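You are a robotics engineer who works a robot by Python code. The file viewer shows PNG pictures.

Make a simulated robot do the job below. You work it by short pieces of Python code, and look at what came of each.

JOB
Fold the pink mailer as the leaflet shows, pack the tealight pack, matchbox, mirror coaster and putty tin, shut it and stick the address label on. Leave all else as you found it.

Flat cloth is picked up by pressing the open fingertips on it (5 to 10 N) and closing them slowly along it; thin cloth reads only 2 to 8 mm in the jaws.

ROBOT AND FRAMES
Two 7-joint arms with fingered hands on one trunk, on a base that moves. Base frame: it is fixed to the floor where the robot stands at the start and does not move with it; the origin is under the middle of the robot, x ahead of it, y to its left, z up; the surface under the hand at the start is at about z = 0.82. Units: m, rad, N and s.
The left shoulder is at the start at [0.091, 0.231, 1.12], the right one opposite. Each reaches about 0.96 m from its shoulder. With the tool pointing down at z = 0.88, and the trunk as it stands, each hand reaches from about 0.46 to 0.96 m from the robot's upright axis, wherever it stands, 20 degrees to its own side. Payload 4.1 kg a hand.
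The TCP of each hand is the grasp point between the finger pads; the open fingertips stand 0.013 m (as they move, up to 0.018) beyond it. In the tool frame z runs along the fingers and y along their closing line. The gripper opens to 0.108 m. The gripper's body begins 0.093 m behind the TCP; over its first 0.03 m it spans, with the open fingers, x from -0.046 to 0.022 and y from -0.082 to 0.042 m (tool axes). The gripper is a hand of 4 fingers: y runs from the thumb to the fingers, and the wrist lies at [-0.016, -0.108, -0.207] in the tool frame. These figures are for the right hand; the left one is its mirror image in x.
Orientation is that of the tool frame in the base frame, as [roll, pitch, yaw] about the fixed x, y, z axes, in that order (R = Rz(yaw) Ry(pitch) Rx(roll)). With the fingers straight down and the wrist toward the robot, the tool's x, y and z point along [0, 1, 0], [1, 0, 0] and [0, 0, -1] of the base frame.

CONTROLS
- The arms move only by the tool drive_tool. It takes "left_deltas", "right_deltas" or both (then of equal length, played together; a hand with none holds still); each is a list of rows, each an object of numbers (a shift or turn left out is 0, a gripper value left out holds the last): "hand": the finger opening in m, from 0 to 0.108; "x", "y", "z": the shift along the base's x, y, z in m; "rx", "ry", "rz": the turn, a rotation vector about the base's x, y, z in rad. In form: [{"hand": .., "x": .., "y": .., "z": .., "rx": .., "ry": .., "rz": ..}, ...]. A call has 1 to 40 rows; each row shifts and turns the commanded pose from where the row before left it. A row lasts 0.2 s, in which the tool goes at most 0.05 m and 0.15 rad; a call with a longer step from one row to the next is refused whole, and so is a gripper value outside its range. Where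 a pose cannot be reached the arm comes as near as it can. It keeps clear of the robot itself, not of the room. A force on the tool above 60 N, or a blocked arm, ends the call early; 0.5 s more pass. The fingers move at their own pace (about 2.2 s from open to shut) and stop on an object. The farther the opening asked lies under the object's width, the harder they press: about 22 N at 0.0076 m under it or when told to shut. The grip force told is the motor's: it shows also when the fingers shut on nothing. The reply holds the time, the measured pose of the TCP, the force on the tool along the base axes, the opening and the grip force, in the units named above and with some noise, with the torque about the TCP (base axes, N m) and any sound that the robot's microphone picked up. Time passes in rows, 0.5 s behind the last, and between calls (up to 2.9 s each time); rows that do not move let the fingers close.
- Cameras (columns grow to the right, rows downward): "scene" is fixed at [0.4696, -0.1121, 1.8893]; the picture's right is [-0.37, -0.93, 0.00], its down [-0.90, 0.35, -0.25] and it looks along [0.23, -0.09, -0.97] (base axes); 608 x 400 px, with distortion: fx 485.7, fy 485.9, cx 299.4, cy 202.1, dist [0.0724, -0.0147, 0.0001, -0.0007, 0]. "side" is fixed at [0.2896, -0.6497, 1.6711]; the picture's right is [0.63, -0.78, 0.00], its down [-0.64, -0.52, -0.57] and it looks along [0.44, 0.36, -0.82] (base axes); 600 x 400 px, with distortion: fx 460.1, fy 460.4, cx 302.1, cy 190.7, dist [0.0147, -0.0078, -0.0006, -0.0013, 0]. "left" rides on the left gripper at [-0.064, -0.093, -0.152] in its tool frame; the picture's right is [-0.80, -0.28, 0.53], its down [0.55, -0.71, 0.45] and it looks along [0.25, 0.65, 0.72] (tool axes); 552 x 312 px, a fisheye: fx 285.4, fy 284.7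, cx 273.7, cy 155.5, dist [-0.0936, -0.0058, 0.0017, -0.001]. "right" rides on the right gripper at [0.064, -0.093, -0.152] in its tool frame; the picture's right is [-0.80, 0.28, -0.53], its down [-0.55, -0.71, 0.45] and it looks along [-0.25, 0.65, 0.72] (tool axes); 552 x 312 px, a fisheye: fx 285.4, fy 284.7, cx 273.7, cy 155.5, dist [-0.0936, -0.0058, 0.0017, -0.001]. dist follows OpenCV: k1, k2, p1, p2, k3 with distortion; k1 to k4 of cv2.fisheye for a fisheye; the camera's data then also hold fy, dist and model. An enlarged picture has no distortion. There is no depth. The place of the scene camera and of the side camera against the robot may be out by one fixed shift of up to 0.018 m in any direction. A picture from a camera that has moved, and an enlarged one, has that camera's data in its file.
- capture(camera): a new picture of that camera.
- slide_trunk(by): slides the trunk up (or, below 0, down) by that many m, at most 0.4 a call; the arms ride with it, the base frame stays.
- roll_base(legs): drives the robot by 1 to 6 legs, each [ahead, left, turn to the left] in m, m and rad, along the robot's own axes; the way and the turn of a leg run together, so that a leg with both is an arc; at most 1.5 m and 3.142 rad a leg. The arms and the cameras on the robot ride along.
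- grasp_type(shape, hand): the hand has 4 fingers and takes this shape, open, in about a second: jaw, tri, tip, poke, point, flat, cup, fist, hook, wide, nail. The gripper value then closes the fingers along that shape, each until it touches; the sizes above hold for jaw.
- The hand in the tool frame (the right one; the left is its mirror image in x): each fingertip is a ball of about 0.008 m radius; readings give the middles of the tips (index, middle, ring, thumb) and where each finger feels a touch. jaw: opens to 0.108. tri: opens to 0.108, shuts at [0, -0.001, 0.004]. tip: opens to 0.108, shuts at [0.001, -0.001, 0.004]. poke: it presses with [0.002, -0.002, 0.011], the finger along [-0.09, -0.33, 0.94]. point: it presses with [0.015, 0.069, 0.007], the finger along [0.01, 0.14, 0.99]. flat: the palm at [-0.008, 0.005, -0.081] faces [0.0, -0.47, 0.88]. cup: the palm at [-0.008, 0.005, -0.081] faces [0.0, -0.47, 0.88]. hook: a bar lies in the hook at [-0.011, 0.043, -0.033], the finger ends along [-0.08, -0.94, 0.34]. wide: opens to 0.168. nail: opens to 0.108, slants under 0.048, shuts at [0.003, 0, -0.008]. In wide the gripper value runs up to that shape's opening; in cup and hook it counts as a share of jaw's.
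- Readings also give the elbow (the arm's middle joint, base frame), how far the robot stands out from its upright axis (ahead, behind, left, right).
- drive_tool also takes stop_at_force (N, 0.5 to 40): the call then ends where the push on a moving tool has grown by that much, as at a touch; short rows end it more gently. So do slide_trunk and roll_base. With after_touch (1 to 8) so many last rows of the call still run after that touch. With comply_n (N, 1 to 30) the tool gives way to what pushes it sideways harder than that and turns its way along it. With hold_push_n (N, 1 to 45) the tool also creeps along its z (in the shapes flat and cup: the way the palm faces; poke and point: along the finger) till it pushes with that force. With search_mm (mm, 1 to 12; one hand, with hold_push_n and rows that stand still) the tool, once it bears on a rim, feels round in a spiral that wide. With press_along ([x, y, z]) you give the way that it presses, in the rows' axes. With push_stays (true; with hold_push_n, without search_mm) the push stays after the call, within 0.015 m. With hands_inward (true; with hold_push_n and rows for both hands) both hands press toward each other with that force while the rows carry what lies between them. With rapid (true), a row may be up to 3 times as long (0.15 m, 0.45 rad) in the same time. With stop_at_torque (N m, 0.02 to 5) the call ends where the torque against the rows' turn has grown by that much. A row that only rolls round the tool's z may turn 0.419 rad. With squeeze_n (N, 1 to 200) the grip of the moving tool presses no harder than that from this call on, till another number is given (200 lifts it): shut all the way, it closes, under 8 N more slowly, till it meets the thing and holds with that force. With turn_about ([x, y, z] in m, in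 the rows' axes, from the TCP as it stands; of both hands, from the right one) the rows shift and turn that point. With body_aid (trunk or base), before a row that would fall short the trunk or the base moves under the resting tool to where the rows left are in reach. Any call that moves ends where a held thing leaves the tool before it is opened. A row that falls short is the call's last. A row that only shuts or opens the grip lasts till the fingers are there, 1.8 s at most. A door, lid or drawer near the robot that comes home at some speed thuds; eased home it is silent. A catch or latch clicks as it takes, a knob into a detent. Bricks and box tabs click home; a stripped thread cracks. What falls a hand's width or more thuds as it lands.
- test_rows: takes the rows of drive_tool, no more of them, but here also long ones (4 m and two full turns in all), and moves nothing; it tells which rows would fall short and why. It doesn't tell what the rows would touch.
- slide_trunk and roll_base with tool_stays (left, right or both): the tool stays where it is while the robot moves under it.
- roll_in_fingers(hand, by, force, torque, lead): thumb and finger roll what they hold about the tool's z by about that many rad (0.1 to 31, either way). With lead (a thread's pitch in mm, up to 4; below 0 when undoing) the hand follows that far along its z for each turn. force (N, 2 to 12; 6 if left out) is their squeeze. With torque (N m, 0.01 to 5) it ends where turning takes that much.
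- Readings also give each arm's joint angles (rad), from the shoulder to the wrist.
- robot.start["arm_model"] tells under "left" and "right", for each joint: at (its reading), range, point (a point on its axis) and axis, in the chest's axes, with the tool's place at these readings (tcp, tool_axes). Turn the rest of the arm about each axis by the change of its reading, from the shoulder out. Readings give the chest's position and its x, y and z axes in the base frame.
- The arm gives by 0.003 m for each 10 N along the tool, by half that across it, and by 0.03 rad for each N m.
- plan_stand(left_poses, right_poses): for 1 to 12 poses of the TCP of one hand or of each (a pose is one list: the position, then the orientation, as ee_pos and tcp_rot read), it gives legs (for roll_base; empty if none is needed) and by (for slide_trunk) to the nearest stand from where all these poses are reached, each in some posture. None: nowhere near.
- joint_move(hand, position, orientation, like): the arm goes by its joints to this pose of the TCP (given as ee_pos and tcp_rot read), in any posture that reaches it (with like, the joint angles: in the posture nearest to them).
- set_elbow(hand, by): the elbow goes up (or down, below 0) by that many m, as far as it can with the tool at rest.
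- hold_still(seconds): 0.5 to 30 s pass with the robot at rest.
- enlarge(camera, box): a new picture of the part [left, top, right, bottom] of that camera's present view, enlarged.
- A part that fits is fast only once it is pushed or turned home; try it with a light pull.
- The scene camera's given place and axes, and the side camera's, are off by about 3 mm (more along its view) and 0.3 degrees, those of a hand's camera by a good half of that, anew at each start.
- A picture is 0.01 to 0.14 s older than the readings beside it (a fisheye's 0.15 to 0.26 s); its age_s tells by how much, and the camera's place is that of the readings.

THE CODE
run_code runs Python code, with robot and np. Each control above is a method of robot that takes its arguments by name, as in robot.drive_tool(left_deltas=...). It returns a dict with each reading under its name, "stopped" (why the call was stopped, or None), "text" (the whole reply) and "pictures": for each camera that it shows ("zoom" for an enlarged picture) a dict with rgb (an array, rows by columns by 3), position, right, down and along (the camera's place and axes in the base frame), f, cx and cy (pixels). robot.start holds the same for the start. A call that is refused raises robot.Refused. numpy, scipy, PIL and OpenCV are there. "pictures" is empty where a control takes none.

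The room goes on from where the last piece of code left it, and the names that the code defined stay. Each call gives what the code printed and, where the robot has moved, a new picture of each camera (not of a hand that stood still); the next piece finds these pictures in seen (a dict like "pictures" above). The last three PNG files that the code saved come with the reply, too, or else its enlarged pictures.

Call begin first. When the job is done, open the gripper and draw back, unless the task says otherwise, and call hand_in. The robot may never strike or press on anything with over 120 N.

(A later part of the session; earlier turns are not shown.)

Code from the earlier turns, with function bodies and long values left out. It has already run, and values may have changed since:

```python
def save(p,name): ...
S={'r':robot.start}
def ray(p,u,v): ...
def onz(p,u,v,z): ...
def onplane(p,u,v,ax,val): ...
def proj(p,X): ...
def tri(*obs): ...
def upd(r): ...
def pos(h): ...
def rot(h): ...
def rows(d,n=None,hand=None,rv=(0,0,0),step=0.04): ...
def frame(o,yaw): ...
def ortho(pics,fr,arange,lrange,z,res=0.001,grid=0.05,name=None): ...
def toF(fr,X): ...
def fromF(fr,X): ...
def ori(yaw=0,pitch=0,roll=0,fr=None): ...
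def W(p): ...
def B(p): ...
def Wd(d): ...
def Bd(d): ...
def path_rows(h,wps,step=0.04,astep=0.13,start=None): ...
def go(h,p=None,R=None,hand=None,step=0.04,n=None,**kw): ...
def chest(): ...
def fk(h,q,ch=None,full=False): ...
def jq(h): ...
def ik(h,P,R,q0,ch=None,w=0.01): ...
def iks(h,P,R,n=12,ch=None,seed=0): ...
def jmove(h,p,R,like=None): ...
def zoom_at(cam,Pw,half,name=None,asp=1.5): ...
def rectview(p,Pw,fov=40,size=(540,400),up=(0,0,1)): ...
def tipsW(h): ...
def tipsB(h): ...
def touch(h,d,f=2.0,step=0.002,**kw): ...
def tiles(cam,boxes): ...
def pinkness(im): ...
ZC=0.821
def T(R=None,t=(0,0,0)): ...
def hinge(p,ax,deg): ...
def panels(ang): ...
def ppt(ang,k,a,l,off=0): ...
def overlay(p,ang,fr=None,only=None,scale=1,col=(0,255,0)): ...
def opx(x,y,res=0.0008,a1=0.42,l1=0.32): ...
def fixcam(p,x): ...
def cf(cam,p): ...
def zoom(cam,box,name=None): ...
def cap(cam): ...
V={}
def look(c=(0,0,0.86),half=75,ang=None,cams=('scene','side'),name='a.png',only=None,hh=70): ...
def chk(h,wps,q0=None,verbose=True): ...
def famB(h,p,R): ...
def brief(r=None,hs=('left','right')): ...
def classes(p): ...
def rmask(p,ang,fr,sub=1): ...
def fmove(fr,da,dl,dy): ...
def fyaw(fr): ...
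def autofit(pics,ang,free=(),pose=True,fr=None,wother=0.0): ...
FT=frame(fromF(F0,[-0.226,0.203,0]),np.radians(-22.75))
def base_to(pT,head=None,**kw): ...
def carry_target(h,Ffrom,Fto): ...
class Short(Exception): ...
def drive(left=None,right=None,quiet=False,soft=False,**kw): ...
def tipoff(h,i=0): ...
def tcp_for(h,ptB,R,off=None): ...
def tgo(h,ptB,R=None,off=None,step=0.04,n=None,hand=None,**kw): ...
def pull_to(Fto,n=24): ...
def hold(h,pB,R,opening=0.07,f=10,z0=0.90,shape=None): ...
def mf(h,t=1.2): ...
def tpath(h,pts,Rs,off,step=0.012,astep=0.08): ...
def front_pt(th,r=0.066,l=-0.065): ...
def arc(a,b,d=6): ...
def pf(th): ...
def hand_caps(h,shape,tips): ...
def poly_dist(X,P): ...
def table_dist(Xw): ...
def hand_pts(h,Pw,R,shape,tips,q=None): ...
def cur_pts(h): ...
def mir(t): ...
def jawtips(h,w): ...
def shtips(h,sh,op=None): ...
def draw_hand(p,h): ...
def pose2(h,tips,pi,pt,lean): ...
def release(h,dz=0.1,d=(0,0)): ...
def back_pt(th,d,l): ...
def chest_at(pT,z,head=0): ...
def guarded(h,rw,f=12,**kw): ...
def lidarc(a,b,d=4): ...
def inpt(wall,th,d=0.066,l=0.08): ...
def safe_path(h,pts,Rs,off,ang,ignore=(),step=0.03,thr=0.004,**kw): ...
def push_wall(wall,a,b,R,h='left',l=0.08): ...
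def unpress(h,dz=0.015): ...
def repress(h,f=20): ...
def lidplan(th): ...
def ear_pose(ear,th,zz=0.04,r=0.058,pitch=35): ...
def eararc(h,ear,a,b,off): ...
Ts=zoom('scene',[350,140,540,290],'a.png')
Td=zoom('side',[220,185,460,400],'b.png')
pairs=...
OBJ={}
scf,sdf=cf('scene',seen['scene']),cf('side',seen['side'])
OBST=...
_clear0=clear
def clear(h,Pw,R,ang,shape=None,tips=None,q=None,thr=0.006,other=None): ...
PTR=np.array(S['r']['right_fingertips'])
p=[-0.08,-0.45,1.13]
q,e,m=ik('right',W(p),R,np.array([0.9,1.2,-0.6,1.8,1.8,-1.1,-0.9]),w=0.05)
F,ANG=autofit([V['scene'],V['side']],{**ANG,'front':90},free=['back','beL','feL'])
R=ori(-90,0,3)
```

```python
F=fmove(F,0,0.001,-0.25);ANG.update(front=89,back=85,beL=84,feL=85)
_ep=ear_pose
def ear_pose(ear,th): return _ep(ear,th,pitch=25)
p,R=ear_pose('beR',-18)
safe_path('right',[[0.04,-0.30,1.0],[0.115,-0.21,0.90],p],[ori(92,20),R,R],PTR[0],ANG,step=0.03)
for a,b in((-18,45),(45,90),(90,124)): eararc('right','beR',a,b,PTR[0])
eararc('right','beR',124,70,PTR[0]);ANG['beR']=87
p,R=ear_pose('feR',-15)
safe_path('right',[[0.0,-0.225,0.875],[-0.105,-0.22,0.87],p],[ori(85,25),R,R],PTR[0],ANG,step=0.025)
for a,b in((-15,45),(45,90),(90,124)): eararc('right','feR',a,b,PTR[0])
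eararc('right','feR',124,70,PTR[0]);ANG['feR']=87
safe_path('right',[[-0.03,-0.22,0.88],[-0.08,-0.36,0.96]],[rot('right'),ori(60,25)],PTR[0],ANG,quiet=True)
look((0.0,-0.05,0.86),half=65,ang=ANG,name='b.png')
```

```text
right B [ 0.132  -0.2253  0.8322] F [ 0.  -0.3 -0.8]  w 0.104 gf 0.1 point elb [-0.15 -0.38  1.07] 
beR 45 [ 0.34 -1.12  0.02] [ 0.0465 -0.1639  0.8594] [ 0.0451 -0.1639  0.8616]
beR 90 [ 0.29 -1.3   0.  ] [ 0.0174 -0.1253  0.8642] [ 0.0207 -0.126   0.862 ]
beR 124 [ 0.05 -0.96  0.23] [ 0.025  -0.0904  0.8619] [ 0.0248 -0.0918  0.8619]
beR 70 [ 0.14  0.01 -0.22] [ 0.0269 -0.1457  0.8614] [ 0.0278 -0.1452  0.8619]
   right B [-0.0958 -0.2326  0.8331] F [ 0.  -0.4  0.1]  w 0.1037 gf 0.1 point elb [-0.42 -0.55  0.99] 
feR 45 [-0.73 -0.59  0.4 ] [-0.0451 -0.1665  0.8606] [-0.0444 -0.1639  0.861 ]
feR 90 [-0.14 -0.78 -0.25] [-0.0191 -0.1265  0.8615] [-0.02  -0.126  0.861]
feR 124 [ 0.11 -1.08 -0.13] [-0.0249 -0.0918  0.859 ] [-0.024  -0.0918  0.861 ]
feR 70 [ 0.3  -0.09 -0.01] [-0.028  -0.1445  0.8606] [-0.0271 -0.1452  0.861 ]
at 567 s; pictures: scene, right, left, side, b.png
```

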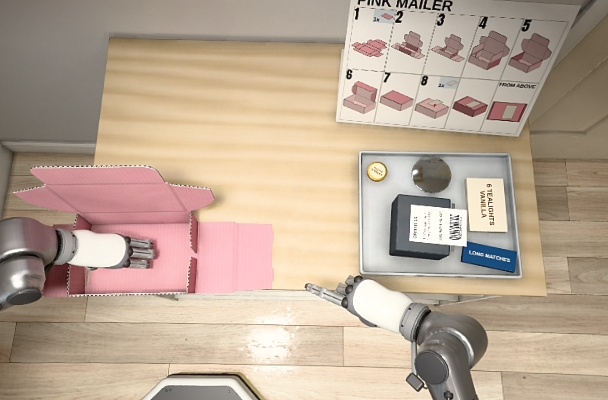

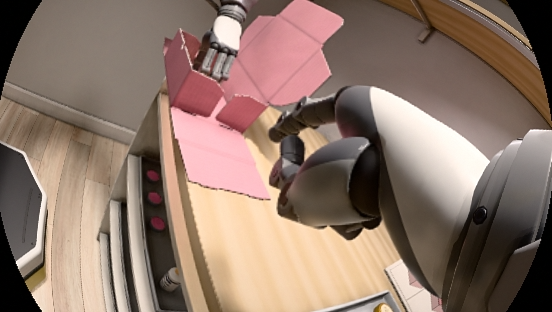

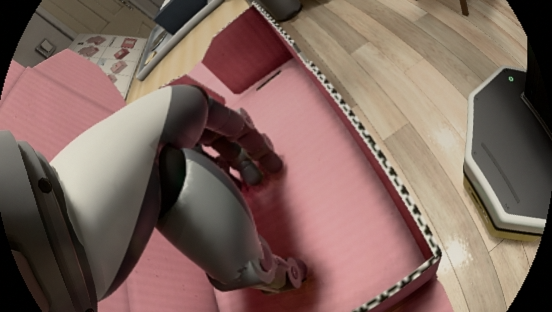

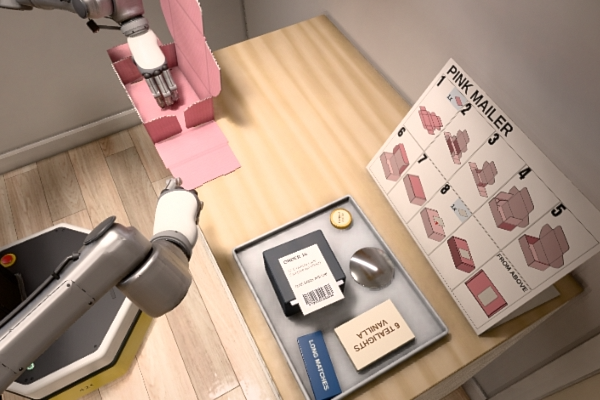

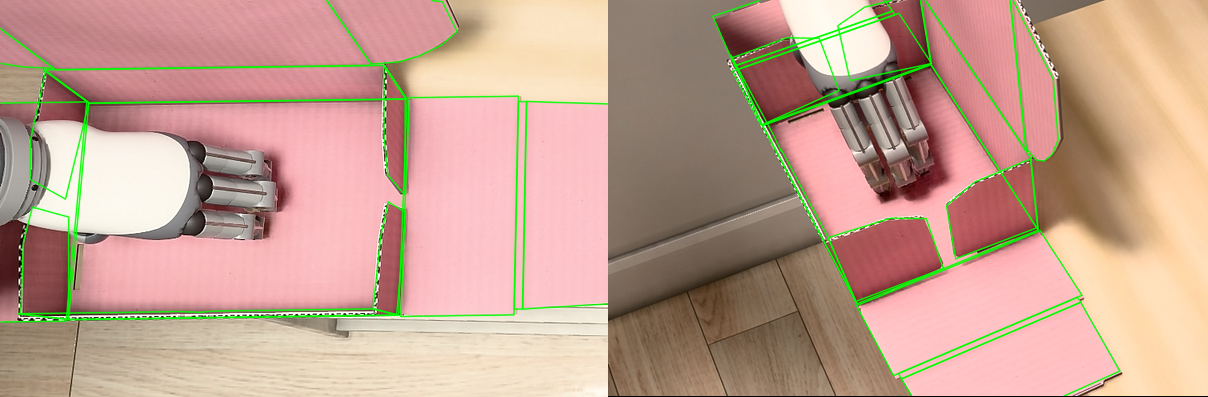

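```python
unpress('left',0.015)
R=ori(40,5)
safe_path('right',[[0.09,-0.26,0.90],[0.09,-0.26,0.842]],[R,R],PTR[0],ANG,step=0.03)
touch('right',[0,0,-0.02],2.0,step=0.001);print(tipsB('right')[0])
t0=tipsB('right')[0]
drive(right=rows([0,0,-0.001],n=1)+rows(Wd([0.079-0.018-t0[0],0,0]),n=10))
drive(right=rows(Wd([0.008,0,0.004]),n=2)+rows([0,0,0.06],n=3),quiet=True)
safe_path('right',[[-0.02,-0.40,0.98]],[ori(40,25)],PTR[0],ANG,quiet=True)
look((0.03,-0.05,0.9),half=110)
F,_=autofit([V['scene'],V['side']],ANG,fr=fmove(F,-0.005,0,-2));print(toF(FT,F[0]),fyaw(F)-fyaw(FT))
look((0.0,-0.05,0.86),half=80,ang=ANG)
```

```text
right B [ 0.0483 -0.315   0.8354] F [-0.1 -0.9 -0.1]  w 0.104 gf 0.0 point elb [-0.35 -0.56  1.02] 
STOPPED: stopped in row 18 (right hand): the force on the tool changed by as much as was asked; the commanded pose now 
   right B [ 0.0473 -0.3156  0.8211] F [ 0.5 -0.5  1. ]  w 0.0 gf 0.1 point elb [-0.35 -0.56  1.01]  [[0.0154, 0.0682, 0.0067], -, -, -]
[ 0.0892 -0.2609  0.8267]
   right B [ 0.0198 -0.3152  0.8213] F [1.3 0.6 2. ]  w 0.1039 gf 0.0 point elb [-0.38 -0.56  1.01]  [[0.0155, 0.066, 0.0063], -, -, -]
fit: shift [0.001  0.0005] dyaw -0.7 {}
[ 0.056  -0.1328  0.    ] -0.6250000000000036
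at 582 s; pictures: scene, right, left, side, a.png
```

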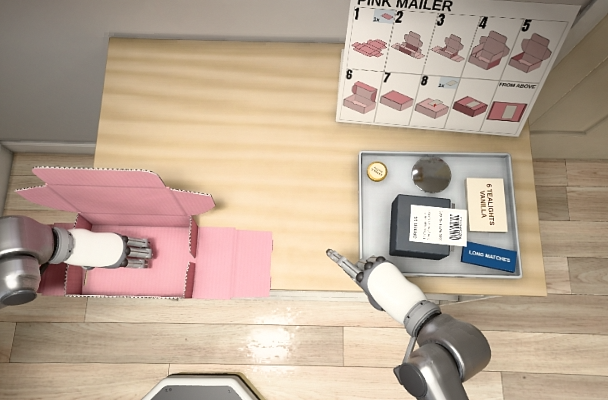

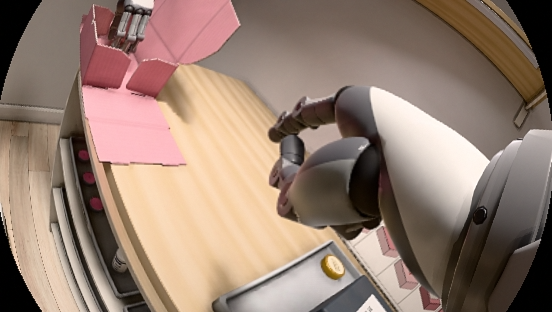

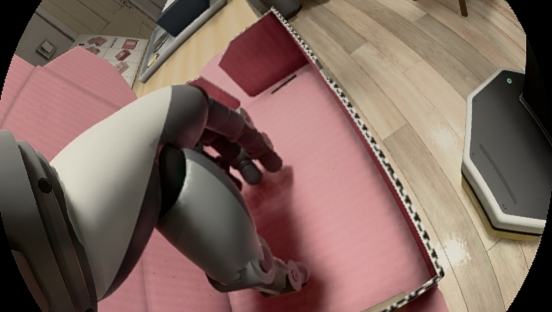

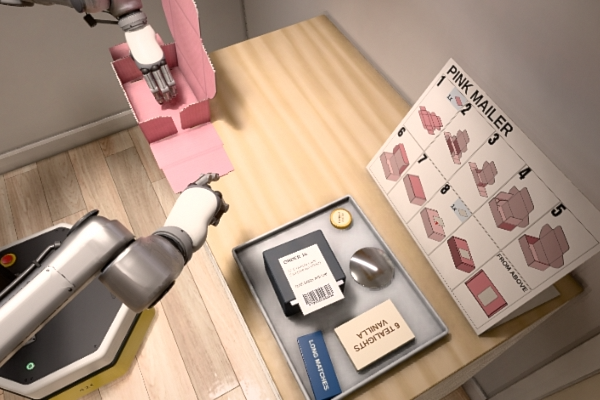

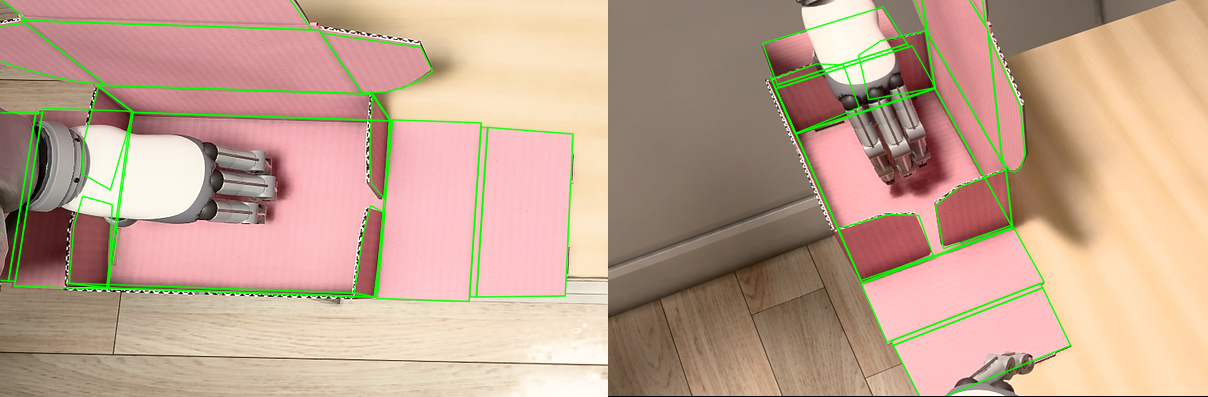

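```python
ANG.update(front=87,back=84)
go('left',[-0.005,0.046,0.85],ori(-90,0,3),hand=0.055,n=3,quiet=True);repress('left',20)
def wing_pose(th):
    a=np.interp(th,[0,15,40],[-0.069,-0.069,-0.05])
    p=ppt({'outR':th},'outR',a,-0.187,-0.0105)
    return p,ori(np.interp(th,[0,40,90],[40,50,65]),np.interp(th,[0,40,90],[68,60,45]))
q=jq('right');oth=cur_pts('left')
for th in(-6,0,15,30,45,60,75,90):
    p,R=wing_pose(th);Pw=tcp_for('right',p,R,PTR[0]);q,e,m=ik('right',Pw,R,q,w=0.05)
    print(th,q.round(2),'%.3f %.2f'%(e,m),B(fk('right',q,None,True)[2][3]).round(2),clear('right',Pw,R,{**ANG,'outR':max(th,0)},'point',PTR,q=q,thr=0.012,other=oth))
```

```text
STOPPED: stopped in row 17 (left hand): the force on the tool changed by as much as was asked; the commanded pose now l
   left B [-0.0052  0.0445  0.8369] F [-0.3 -1.   0.9]  w 0.0536 gf 0.0 jaw elb [-0.24  0.4   1.  ]  [[-0.0131, 0.0369, 0.0128], -, -, -]
   left B [-0.0055  0.0437  0.8358] F [-1.2  0.8 21. ] [-0.8  1.1 17.4] w 0.0545 gf 0.0 jaw elb [-0.24  0.4   1.  ]  [[-0.0129, 0.0361, 0.0122], -, -, [0.0, -0.0395, 0.0122]]
-6 [-0.28  0.08  0.2   1.71  2.09 -1.01 -1.87] 0.001 0.48 [-0.56 -0.32  0.84] {'f0/outR': 3, 'f0/ridR': 4, 'f0/inR': 5, 'f0/table': 6}
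0 [-0.28  0.08  0.2   1.73  2.08 -0.99 -1.85] 0.001 0.48 [-0.56 -0.32  0.84] {'f0/outR': -4, 'f0/ridR': -3, 'f0/inR': 0, 'f0/table': 6}
15 [-0.28  0.15  0.16  1.83  2.02 -0.96 -1.71] 0.000 0.55 [-0.56 -0.34  0.85] {'f0/inR': 0, 'f0/outR': -2, 'f0/ridR': -1, 'f0/table': 8, 'f2/table': 11}
30 [-0.25  0.22  0.12  1.89  1.94 -0.92 -1.56] 0.000 0.62 [-0.55 -0.37  0.85] {'f0/ridR': 1, 'f0/inR': 1, 'f0/outR': -1, 'f1/table': 10, 'f2/table': 0}
45 [-0.21  0.29  0.07  1.95  1.86 -0.89 -1.41] 0.000 0.56 [-0.54 -0.39  0.85] {'f0/inR': 4, 'f0/outR': 0, 'f0/ridR': 2, 'f1/table': 8, 'f2/table': -4}
60 [-0.17  0.39  0.    2.01  1.78 -0.87 -1.26] 0.000 0.50 [-0.52 -0.42  0.86] {'f0/outR': -1, 'f0/ridR': 4, 'f0/inR': 7}
75 [-0.12  0.48 -0.07  2.06  1.7  -0.85 -1.12] 0.000 0.45 [-0.5  -0.45  0.88] {'f0/outR': -1, 'f0/ridR': 4, 'f0/inR': 8}
90 [-0.05  0.56 -0.16  2.09  1.64 -0.85 -1.  ] 0.000 0.43 [-0.47 -0.48  0.89] {'f0/feR': 0, 'f0/outR': -1, 'f0/ridR': 4, 'f0/inR': 9}
at 589 s; pictures: scene, left, side
```

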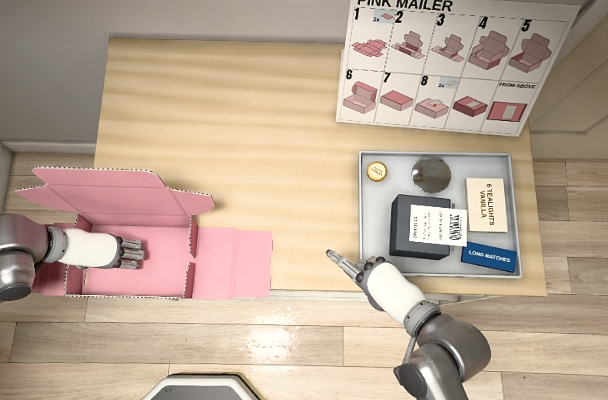

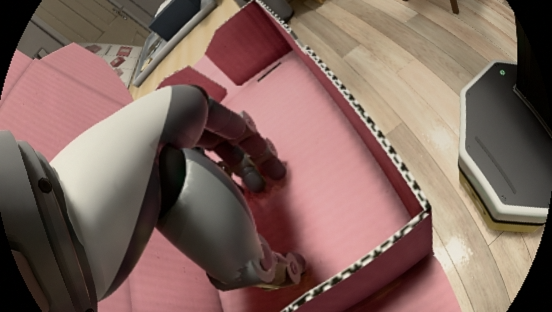

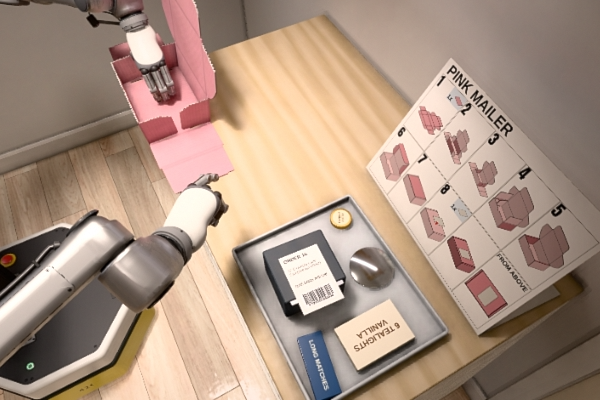

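```python
def wing_pose(th):
    a=np.interp(th,[0,35,70],[-0.069,-0.067,-0.055])
    p=ppt({'outR':th},'outR',a,-0.185,-0.0105)
    return p,ori(np.interp(th,[0,45,90],[30,35,55]),np.interp(th,[0,20,45,90],[68,66,52,42]))
for th in(0,15,30,45,60,75,90):
    p,R=wing_pose(th);print(th,clear('right',tcp_for('right',p,R,PTR[0]),R,{**ANG,'outR':th},'point',PTR,thr=0.012,other=oth))
p,R=wing_pose(-8)
safe_path('right',[[-0.13,-0.30,0.95],[-0.12,-0.2,0.86],[-0.11,p[1],p[2]],p],[ori(35,40),R,R,R],PTR[0],ANG,step=0.03,thr=0.002)
def garc(h,fn,a,b,off,d=5,f=10):
    pl=[fn(t) for t in arc(a,b,d)]
    guarded(h,tpath(h,[p for p,_ in pl],[R for _,R in pl],off,step=0.012),f=f)
    print(b,mf(h,0.6),tipsB(h)[0],pl[-1][0])
for a,b in((-8,20),(20,45),(45,70)): garc('right',wing_pose,a,b,PTR[0])
look((0.0,-0.1,0.88),half=65,ang={**ANG,'outR':70})
```

```text
0 {'f0/outR': -4, 'f0/ridR': 0, 'f0/inR': 4, 'f0/table': 6}
15 {'f0/outR': -2, 'f0/ridR': 0, 'f0/inR': 3, 'f0/table': 7}
30 {'f0/outR': -1, 'f0/ridR': 0, 'f0/inR': 3}
45 {'f0/inR': 1, 'f0/outR': 0, 'f0/ridR': 0}
60 {'f0/inR': 5, 'f0/outR': -1, 'f0/ridR': 3}
75 {'f0/outR': -1, 'f0/ridR': 5, 'f0/inR': 8}
90 {'f0/feR': 1, 'f0/outR': -1, 'f0/ridR': 6, 'f0/inR': 10}
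   right B [-0.082  -0.208   0.7386] F [ 0.2  0.4 -0.3]  w 0.0 gf 0.1 point elb [-0.52 -0.49  0.9 ] 
20 [-0.9   0.29 -1.83] [-0.0692 -0.1854  0.8338] [-0.0679 -0.1846  0.834 ]
45 [-0.53 -0.91 -1.95] [-0.063  -0.1748  0.8603] [-0.0636 -0.1728  0.861 ]
70 [-0.57 -1.1  -0.88] [-0.0559 -0.1516  0.8793] [-0.055  -0.1508  0.8804]
at 600 s; pictures: scene, right, side, a.png
```

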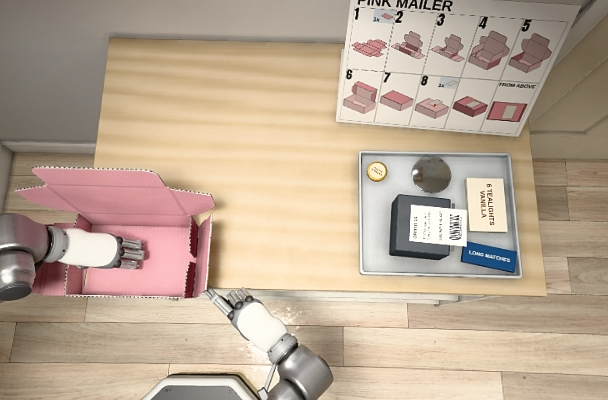

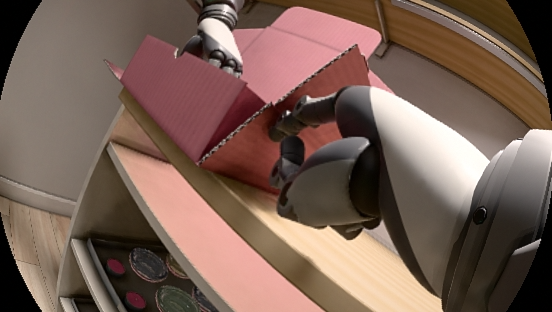

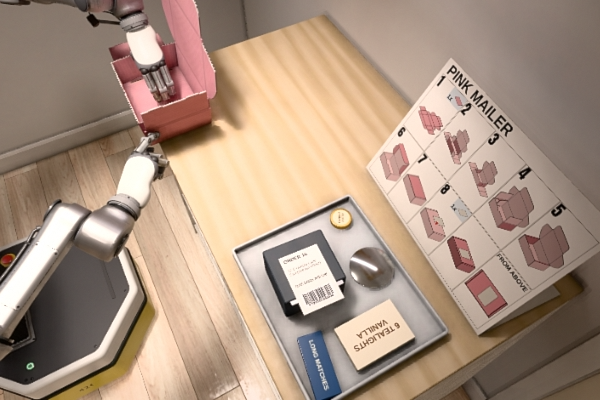

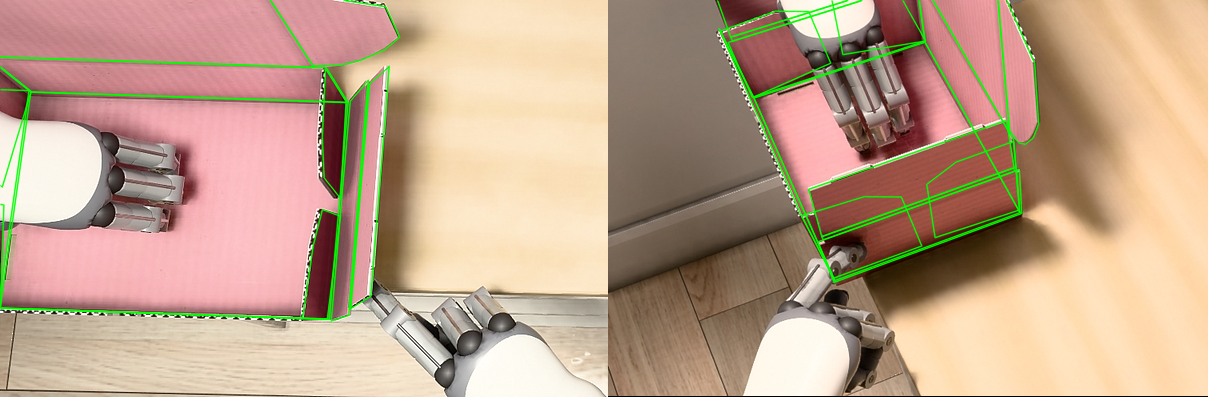

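```python
for a,b in((70,85),(85,92)): garc('right',wing_pose,a,b,PTR[0],d=3)
look((0.0,-0.1,0.88),half=55,ang={**ANG,'outR':90},only=['outR','ridR','inR'])
garc('right',wing_pose,92,45,PTR[0])
ANG['outR']=55
safe_path('right',[[-0.12,-0.25,0.88],[-0.12,-0.33,1.0]],[rot('right'),ori(60,20)],PTR[0],ANG,quiet=True,ignore=('f0/outR','f0/ridR','f0/inR'))
look((0.0,-0.1,0.88),half=75)
_,ANG=autofit([V['scene'],V['side']],ANG,free=['outR'],pose=False)
look((0.0,-0.1,0.88),half=65,ang=ANG,name='b.png')
```

```text
85 [ 0.41 -1.55  0.21] [-0.0557 -0.1331  0.8881] [-0.055  -0.1343  0.8868]
92 [-1.39 -6.14  0.54] [-0.0558 -0.1311  0.8868] [-0.055  -0.1262  0.8883]
45 [ 0.02 -0.18 -0.07] [-0.0623 -0.1696  0.8607] [-0.0636 -0.1728  0.861 ]
fit: shift [0. 0.] dyaw 0.0 {'outR': np.float64(61.8)}
at 610 s; pictures: scene, right, side, a.png, b.png
```

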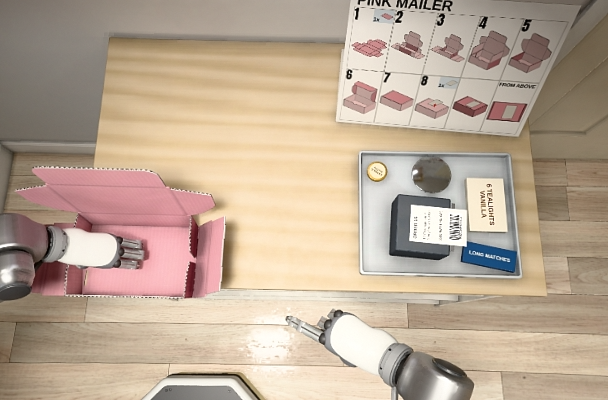

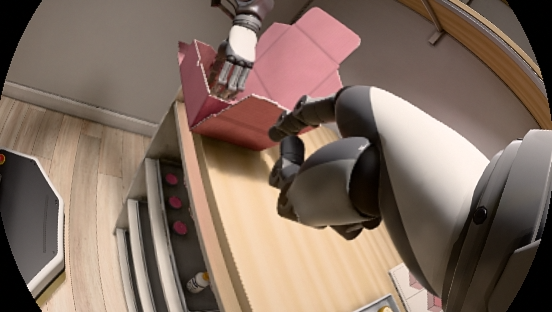

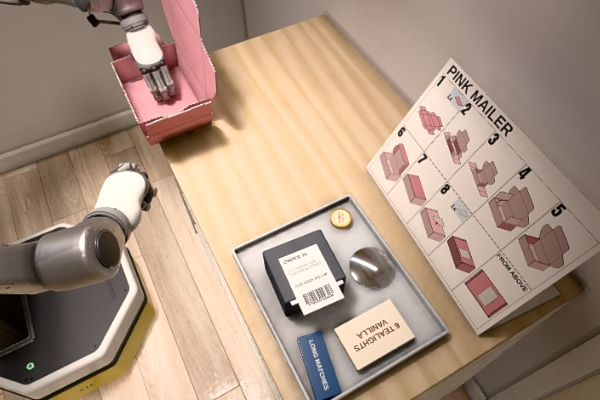

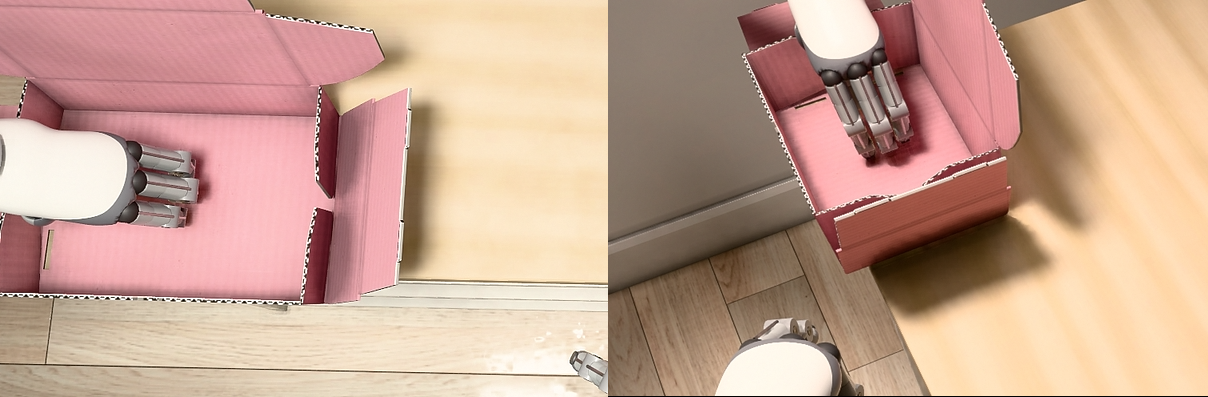

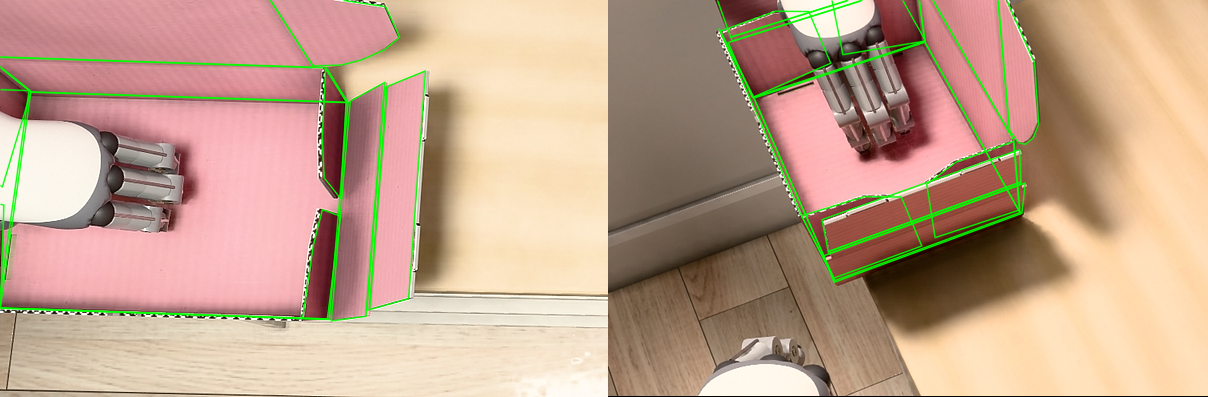

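```python
ANG.update(outR=60,beR=90,feR=90)
release('left',0.15)
go('left',[-0.03,0.33,1.0],ori(-80,10),quiet=True)
upd(robot.grasp_type(shape='jaw',hand='right'));upd(robot.grasp_type(shape='point',hand='left'))
R=ori(90,0,-3)
print(clear('right',W([-0.005,-0.044,0.834]),R,ANG,'jaw',jawtips('right',0.055),thr=0.025))
drive(right=[{'hand':0.055}],quiet=True)
Z=np.zeros(3)
safe_path('right',[[-0.06,-0.25,1.04],[-0.005,-0.044,1.02],[-0.005,-0.044,0.846]],[ori(80),R,R],Z,ANG,ignore=('table','base'),step=0.03)
repress('right',20)
PT=np.array(S['r']['left_fingertips'])
def wingL_pose(th):
    return ppt({'outL':th},'outL',-0.02,0.185,-0.0105),ori(-70,np.interp(th,[0,45,90],[75,55,40]))
q=jq('left');oth=cur_pts('right')
for th in(-8,0,30,60,90):
    p,R=wingL_pose(th);Pw=tcp_for('left',p,R,PT[0]);q,e,m=ik('left',Pw,R,q,w=0.05)
    print(th,q.round(2),'%.3f %.2f'%(e,m),B(fk('left',q,None,True)[2][3]).round(2),clear('left',Pw,R,{**ANG,'outL':max(th,0)},'point',PT,q=q,thr=0.012,other=oth))
```

```text
{'f0/base': -2, 'f0/table': 0, 'f1/base': -1, 'f1/table': 1, 'f2/base': 3, 'f2/table': 6, 'thumb0/feR': 12, 'thumb0/beR': 15, 'thumb/base': 0, 'thumb/feR': 20, 'thumb/beR': 23, 'thumb/table': 3}
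   right B [-0.0044 -0.0451  0.8465] F [ 0.1 -0.2 -0.1]  w 0.0546 gf 0.1 jaw elb [-0.14 -0.45  1.1 ] 
STOPPED: stopped in row 12 (right hand): the force on the tool changed by as much as was asked; the commanded pose now 
   right B [-0.0036 -0.0435  0.836 ] F [ 0.3 -1.   0.9]  w 0.0549 gf 0.0 jaw elb [-0.14 -0.45  1.1 ]  [[0.0141, 0.0372, 0.0133], -, -, -]
   right B [-0.0046 -0.0439  0.8361] F [-1.8 -2.5 20.7] [-1.9 -1.5 17.8] w 0.0536 gf 0.1 jaw elb [-0.14 -0.45  1.09]  [[0.0127, 0.0364, 0.0126], -, -, [0.0012, -0.0374, 0.0136]]
-8 [ 0.32  0.34  0.28  0.82  2.17 -1.74 -1.88] 0.002 0.27 [-0.34  0.33  0.88] {'f0/ridL': 5, 'f0/inL': -1, 'f0/outL': 6}
0 [ 0.29  0.34  0.28  0.88  2.18 -1.71 -1.84] 0.002 0.29 [-0.35  0.33  0.88] {'f0/ridL': -4, 'f0/inL': -10, 'f0/outL': -3, 'f1/inL': 12}
30 [ 0.15  0.42  0.19  1.36  2.1  -1.45 -1.57] 0.001 0.55 [-0.4   0.36  0.88] {'f0/inL': 2, 'f0/outL': -1, 'f0/ridL': 1}
60 [ 0.1   0.52  0.09  1.67  1.96 -1.27 -1.32] 0.000 0.74 [-0.43  0.39  0.89] {'f0/outL': -1, 'f0/ridL': 4, 'f0/inL': 7}
90 [ 0.11  0.64 -0.06  1.88  1.81 -1.1  -1.08] 0.000 0.63 [-0.42  0.43  0.91] {'f0/feL': -3, 'f0/outL': -1, 'f0/ridL': 6, 'f0/inL': 10}
at 631 s; pictures: scene, right, left, side
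```

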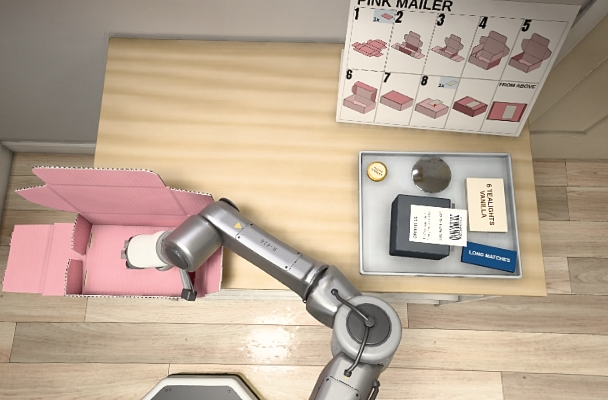

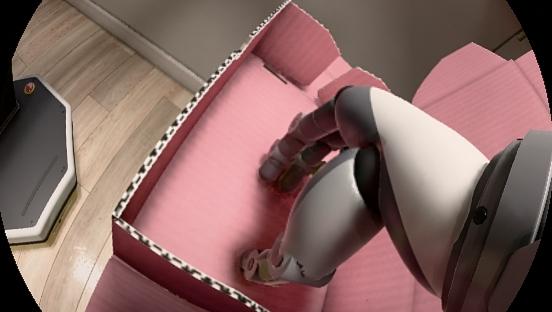

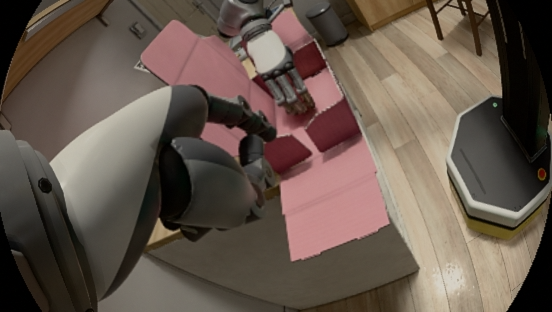

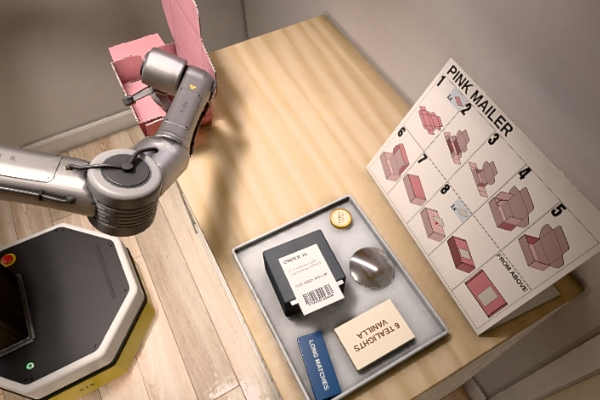

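```python
p,R=wingL_pose(-20)
safe_path('left',[[-0.05,0.36,0.93],[-0.06,0.34,p[2]],p],[ori(-70,55),R,R],PT[0],ANG,step=0.035,thr=0.002)
for a,b in((-20,20),(20,60),(60,82),(82,89)): garc('left',wingL_pose,a,b,PT[0])
look((0.0,0.1,0.88),half=60,ang={**ANG,'outL':90},only=['outL','ridL','inL'],cams=('scene','right'))
garc('left',wingL_pose,89,45,PT[0])
ANG['outL']=58
safe_path('left',[[-0.04,0.26,0.87],[-0.05,0.30,0.97]],[rot('left'),ori(-80,35)],PT[0],ANG,quiet=True,ignore=('f0/outL','f0/ridL','f0/inL'))
upd(robot.grasp_type(shape='jaw',hand='left'))
look((0.0,0.1,0.88),half=70,ang=ANG,name='b.png')
```

```text
left hand would fall short: row 11, 12 (row 11: joint 6 at its end (1 is at the shoulder); short by 0.005 m and 0.017 rad; another posture of the arm reaches the last pose; with body_aid the robot looks for a place from which the rows are in reach)
left fingertips at the last pose, as now bent (base frame): [[0.781, 0.318, 0.789], [0.811, 0.396, 0.734], [0.827, 0.402, 0.731], [0.787, 0.355, 0.766]]
Traceback (most recent call last):
  File "code67", line 3, in <module>
    safe_path('left',[[-0.05,0.36,0.93],[-0.06,0.34,p[2]],p],[ori(-70,55),R,R],PT[0],ANG,step=0.035,thr=0.002)
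    ~~~~~~~~~^^^^^^^^^^^^^^^^^^^^^^^^^^^^^^^^^^^^^^^^^^^^^^^^^^^^^^^^^^^^^^^^^^^^^^^^^^^^^^^^^^^^^^^^^^^^^^^^^
  File "code52", line 15, in safe_path
    if 'every row is in reach' not in t: print(t);raise Short('reach')
                                                  ^^^^^^^^^^^^^^^^^^^^
Short: reach
at 631 s; pictures: scene, side
```

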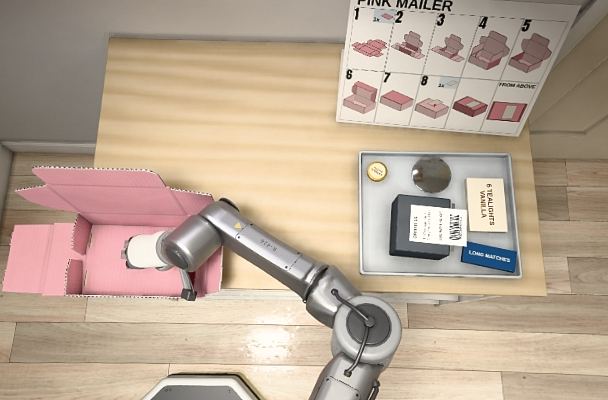

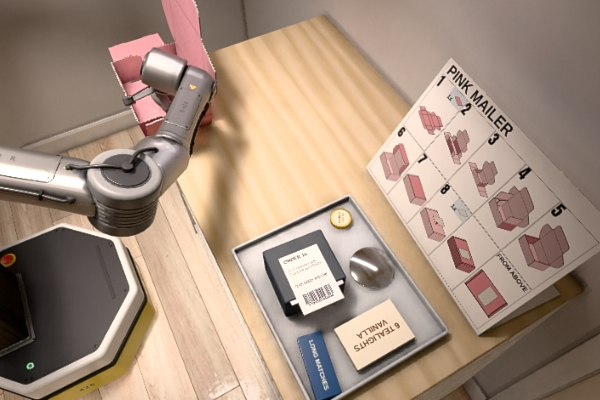

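```python
def wingL_pose(th):
    return ppt({'outL':th},'outL',-0.05,0.185,-0.0105),ori(np.interp(th,[0,45,90],[-35,-45,-60]),np.interp(th,[0,20,45,90],[70,66,52,42]))
p,R=wingL_pose(-12)
safe_path('left',[[-0.10,0.30,0.93],[-0.12,0.23,0.85],[-0.115,0.21,p[2]],p],[ori(-50,50),R,R,R],PT[0],ANG,step=0.035,thr=0.002)
for a,b in((-12,20),(20,60),(60,82),(82,89)): garc('left',wingL_pose,a,b,PT[0])
look((0.0,0.1,0.88),half=60,ang={**ANG,'outL':90},only=['outL','ridL','inL'],cams=('scene','right'))
garc('left',wingL_pose,89,45,PT[0])
ANG['outL']=58
safe_path('left',[[-0.07,0.26,0.87],[-0.05,0.30,0.97]],[rot('left'),ori(-80,35)],PT[0],ANG,quiet=True,ignore=('f0/outL','f0/ridL','f0/inL'))
upd(robot.grasp_type(shape='jaw',hand='left'))
look((0.0,0.1,0.88),half=70,ang=ANG,name='b.png')
```

```text
left B [-0.0602  0.2032  0.735 ] F [-0.2 -0.2  0.5]  w 0.0 gf 0.1 point elb [-0.55  0.27  0.84] 
20 [ 0.76  0.08 -1.9 ] [-0.0494  0.1847  0.8332] [-0.05    0.1846  0.834 ]
60 [ 0.73  1.37 -1.48] [-0.0494  0.1594  0.8756] [-0.05    0.1606  0.8738]
82 [-0.08  1.36 -0.62] [-0.0478  0.139   0.8882] [-0.05    0.1377  0.8859]
89 [-0.01  1.82  0.73] [-0.0511  0.1283  0.8894] [-0.05    0.1297  0.8878]
45 [0.13 0.05 0.06] [-0.0499  0.1693  0.8581] [-0.05    0.1728  0.861 ]
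at 653 s; pictures: scene, left, side, a.png, b.png
```

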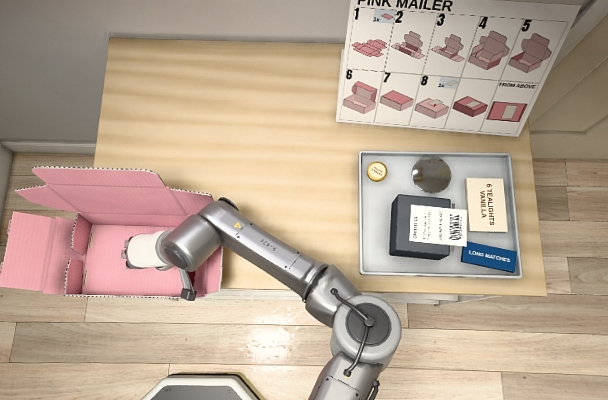

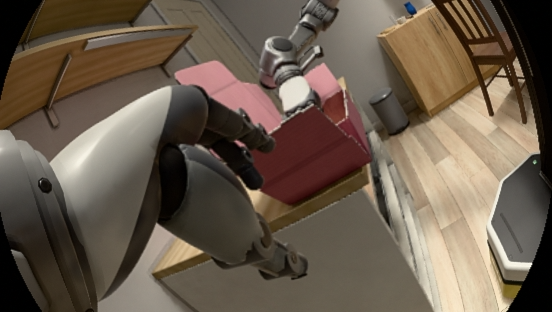

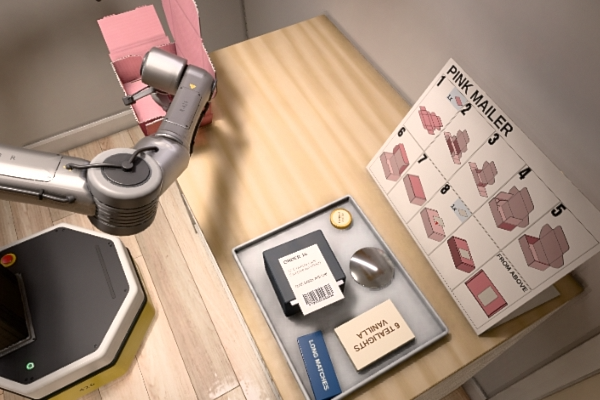

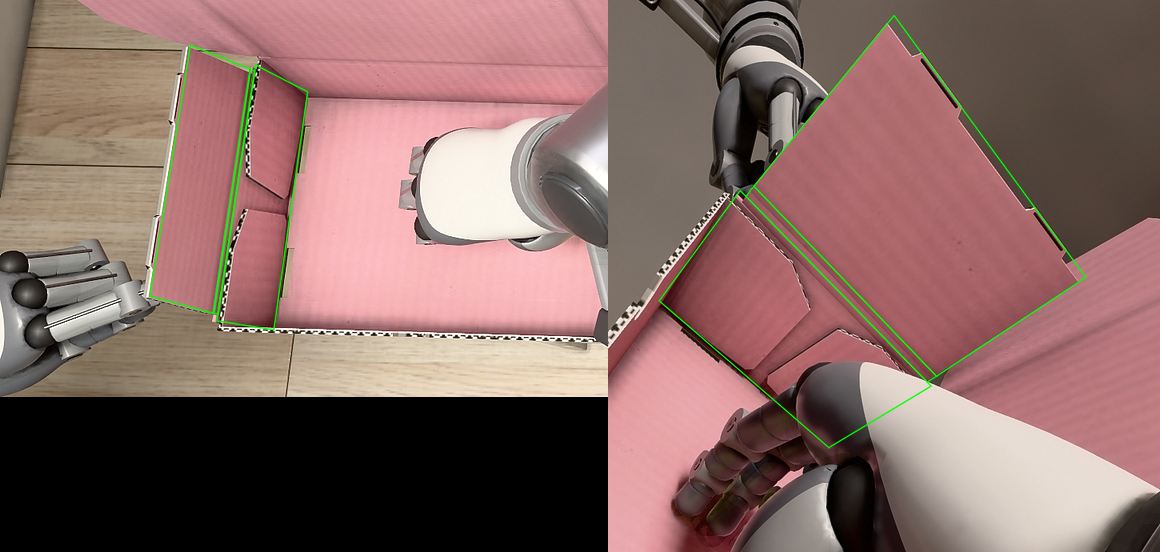

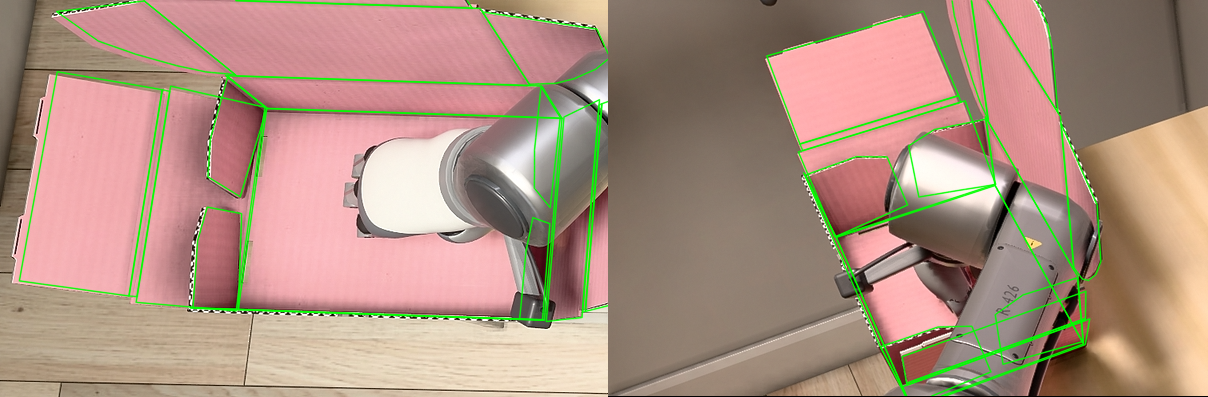

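```python
ANG['outL']=55
def roll_pose(side,u,a0=-0.008):
    """u<0: outer wall angle 90+u, inner straight; u>=0: inner panel rolled by u degrees"""
    s=1 if side=='L' else -1
    th=90+min(u,0);ph=max(u,0)
    ang={'out'+side:th,'rid'+side:ph/2,'in'+side:ph/2}
    r=np.interp(ph,[0,100,150,180],[0.06,0.06,0.05,0.047])
    f=ppt(ang,'in'+side,a0,s*(0.204+r),-0.0105)
    zt=np.interp(ph,[70,130,180],[0.042,0.036,0.033])
    t=np.array([a0,s*0.1285,ZC+zt]);d=f-t
    D=np.hypot(d[1],d[2]);pt=np.degrees(np.arctan2(d[2],-s*d[1]))
    if u<75:
        D=np.interp(u,[45,75],[0.112,0.100]);pt=np.interp(u,[-40,0,75],[42,44,44])
    w=D-0.016;R=ori(-s*90,pt)
    P=W(f)-R.apply([0,w/2+0.008,0.004])
    return P,R,float(w),ang,pt
oth=cur_pts('right');q=jq('left')
for u in(-45,-30,0,30,60,75,90,110,130,150,165,180):
    P,R,w,ang,pt=roll_pose('L',u);q,e,m=ik('left',P,R,q,w=0.05)
    print(u,'w %.3f pitch %.0f'%(w,pt),'%.3f %.2f'%(e,m),clear('left',P,R,{**ANG,**ang} if u>-40 else ANG,'jaw',jawtips('left',w),q=q,thr=0.005,other=oth))
```

```text
-45 w 0.096 pitch 42 0.001 0.45 {}
-30 w 0.096 pitch 42 0.001 0.50 {'f0/inL': 0, 'f1/inL': 0, 'f2/inL': 0}
0 w 0.096 pitch 44 0.001 0.61 {'f0/inL': 0, 'f1/inL': 0, 'f2/inL': 2}
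30 w 0.096 pitch 44 0.000 0.67 {'f0/inL': -1, 'f1/inL': -1, 'f2/inL': 3}
60 w 0.090 pitch 44 0.000 0.71 {'f0/inL': 0, 'f1/inL': 0, 'f2/inL': 3}
75 w 0.082 pitch 45 0.000 0.72 {'f0/inL': -1, 'f1/inL': -1, 'f2/inL': 3, 'thumb/feL': -2, 'thumb/beL': 5, 'thumb/outL': 1}
90 w 0.077 pitch 36 0.000 0.72 {'f0/inL': -1, 'f1/inL': -1, 'f2/inL': 3, 'thumb/feL': -2, 'thumb/beL': 4, 'thumb/outL': 1}
110 w 0.066 pitch 26 0.000 0.66 {'f0/inL': 0, 'f1/inL': 0, 'f2/inL': 2, 'thumb/feL': -3, 'thumb/beL': 4, 'thumb/outL': 0}
130 w 0.051 pitch 17 0.000 0.61 {'f0/inL': 0, 'f1/inL': 0, 'f2/inL': 2, 'thumb/feL': -3, 'thumb/beL': 4, 'thumb/outL': 0}
150 w 0.035 pitch 10 0.000 0.58 {'f0/inL': 0, 'f1/inL': -1, 'f2/inL': 1, 'thumb/feL': -3, 'thumb/beL': 3, 'thumb/outL': 0}
165 w 0.023 pitch 4 0.000 0.56 {'f0/inL': -1, 'f1/inL': -1, 'f2/inL': 0, 'thumb/feL': -3, 'thumb/beL': 3, 'thumb/outL': 0}
180 w 0.011 pitch 0 0.000 0.55 {'f0/inL': 0, 'f1/inL': 0, 'f2/inL': 0, 'thumb/feL': -3, 'thumb/beL': 3, 'thumb/outL': -1}
at 653 s; pictures: none, as the robot has not moved
```

```python
def roll_rows(h,side,a,b,d=7.5):
    wps=[];lastw=S.get('w'+h,1)
    for u in arc(a,b,d):
        P,R,w,ang,pt=roll_pose(side,u)
        if abs(w-lastw)>0.0035: lastw=w;wps.append((P,R,w))
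        else: wps.append((P,R,None))
    S['w'+h]=lastw
    return path_rows(h,wps,step=0.012,astep=0.08)
def roll(h,side,a,b,f=14):
    r=guarded(h,roll_rows(h,side,a,b),f=f);tl=[l for l in r['text'].split('\n') if l.startswith(h+'_touch') or 'sound' in l or 'click' in l]
    P,R,w,ang,pt=roll_pose(side,b)
    print(b,'F',Bd(r[h+'_contact_force']).round(1),'w',r[h+'_grip_width'],'want %.4f'%w,'gf',r[h+'_finger_force'],'tips',tipsB(h)[[0,1,3],1:].round(4).tolist(),tl)
P,R,w,ang,pt=roll_pose('L',-50)
drive(left=[{'hand':w}],quiet=True);S['wleft']=w
safe_path('left',[B(P)+[0,0.05,0.02],B(P)],[R,R],Z,ANG,step=0.025,thr=0.002)
for a,b in((-50,-15),(-15,0),(0,30),(30,60),(60,90)): roll('left','L',a,b)
look((0.0,0.1,0.88),half=55,ang={**ANG,**roll_pose('L',90)[3]},only=['outL','ridL','inL'],cams=('scene','right','left'))
```

```text
left B [-0.01    0.2809  0.8724] F [ 0.   0.7 -0.3]  w 0.0953 gf 0.0 jaw elb [-0.33  0.47  0.99] 
-15 F [-0.3 -0.  -0.5] w 0.0953 want 0.0960 gf 0.0 tips [[0.1692, 0.9586], [0.168, 0.9604], [0.2502, 0.8845]] []
0 F [-0.1  1.   0.5] w 0.096 want 0.0960 gf 0.0 tips [[0.1287, 0.9671], [0.1274, 0.9689], [0.2091, 0.8924]] ['left_touch: [[-0.004, 0.0626, 0.011], -, -, -]']
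30 F [0.3 1.8 0.3] w 0.095 want 0.0960 gf 0.0 tips [[0.0958, 0.9625], [0.0958, 0.9627], [0.1754, 0.8868]] ['left_touch: [-, [0.0135, 0.0558, 0.0124], -, -]']
60 F [-0.7  1.7  0.8] w 0.0846 want 0.0900 gf 0.0 tips [[0.0696, 0.9401], [0.0678, 0.9429], [0.1327, 0.8823]] ['left_touch: [[-0.0089, 0.0453, 0.0118], [0.0104, 0.0497, 0.0134], -, -]']
90 F [0.5 1.2 1.6] w 0.0713 want 0.0766 gf 0.1 tips [[0.0588, 0.9144], [0.0581, 0.9153], [0.1279, 0.8652]] ['left_touch: [-, [0.014, 0.0434, 0.0132], -, -]']
at 668 s; pictures: scene, left, side, a.png
```

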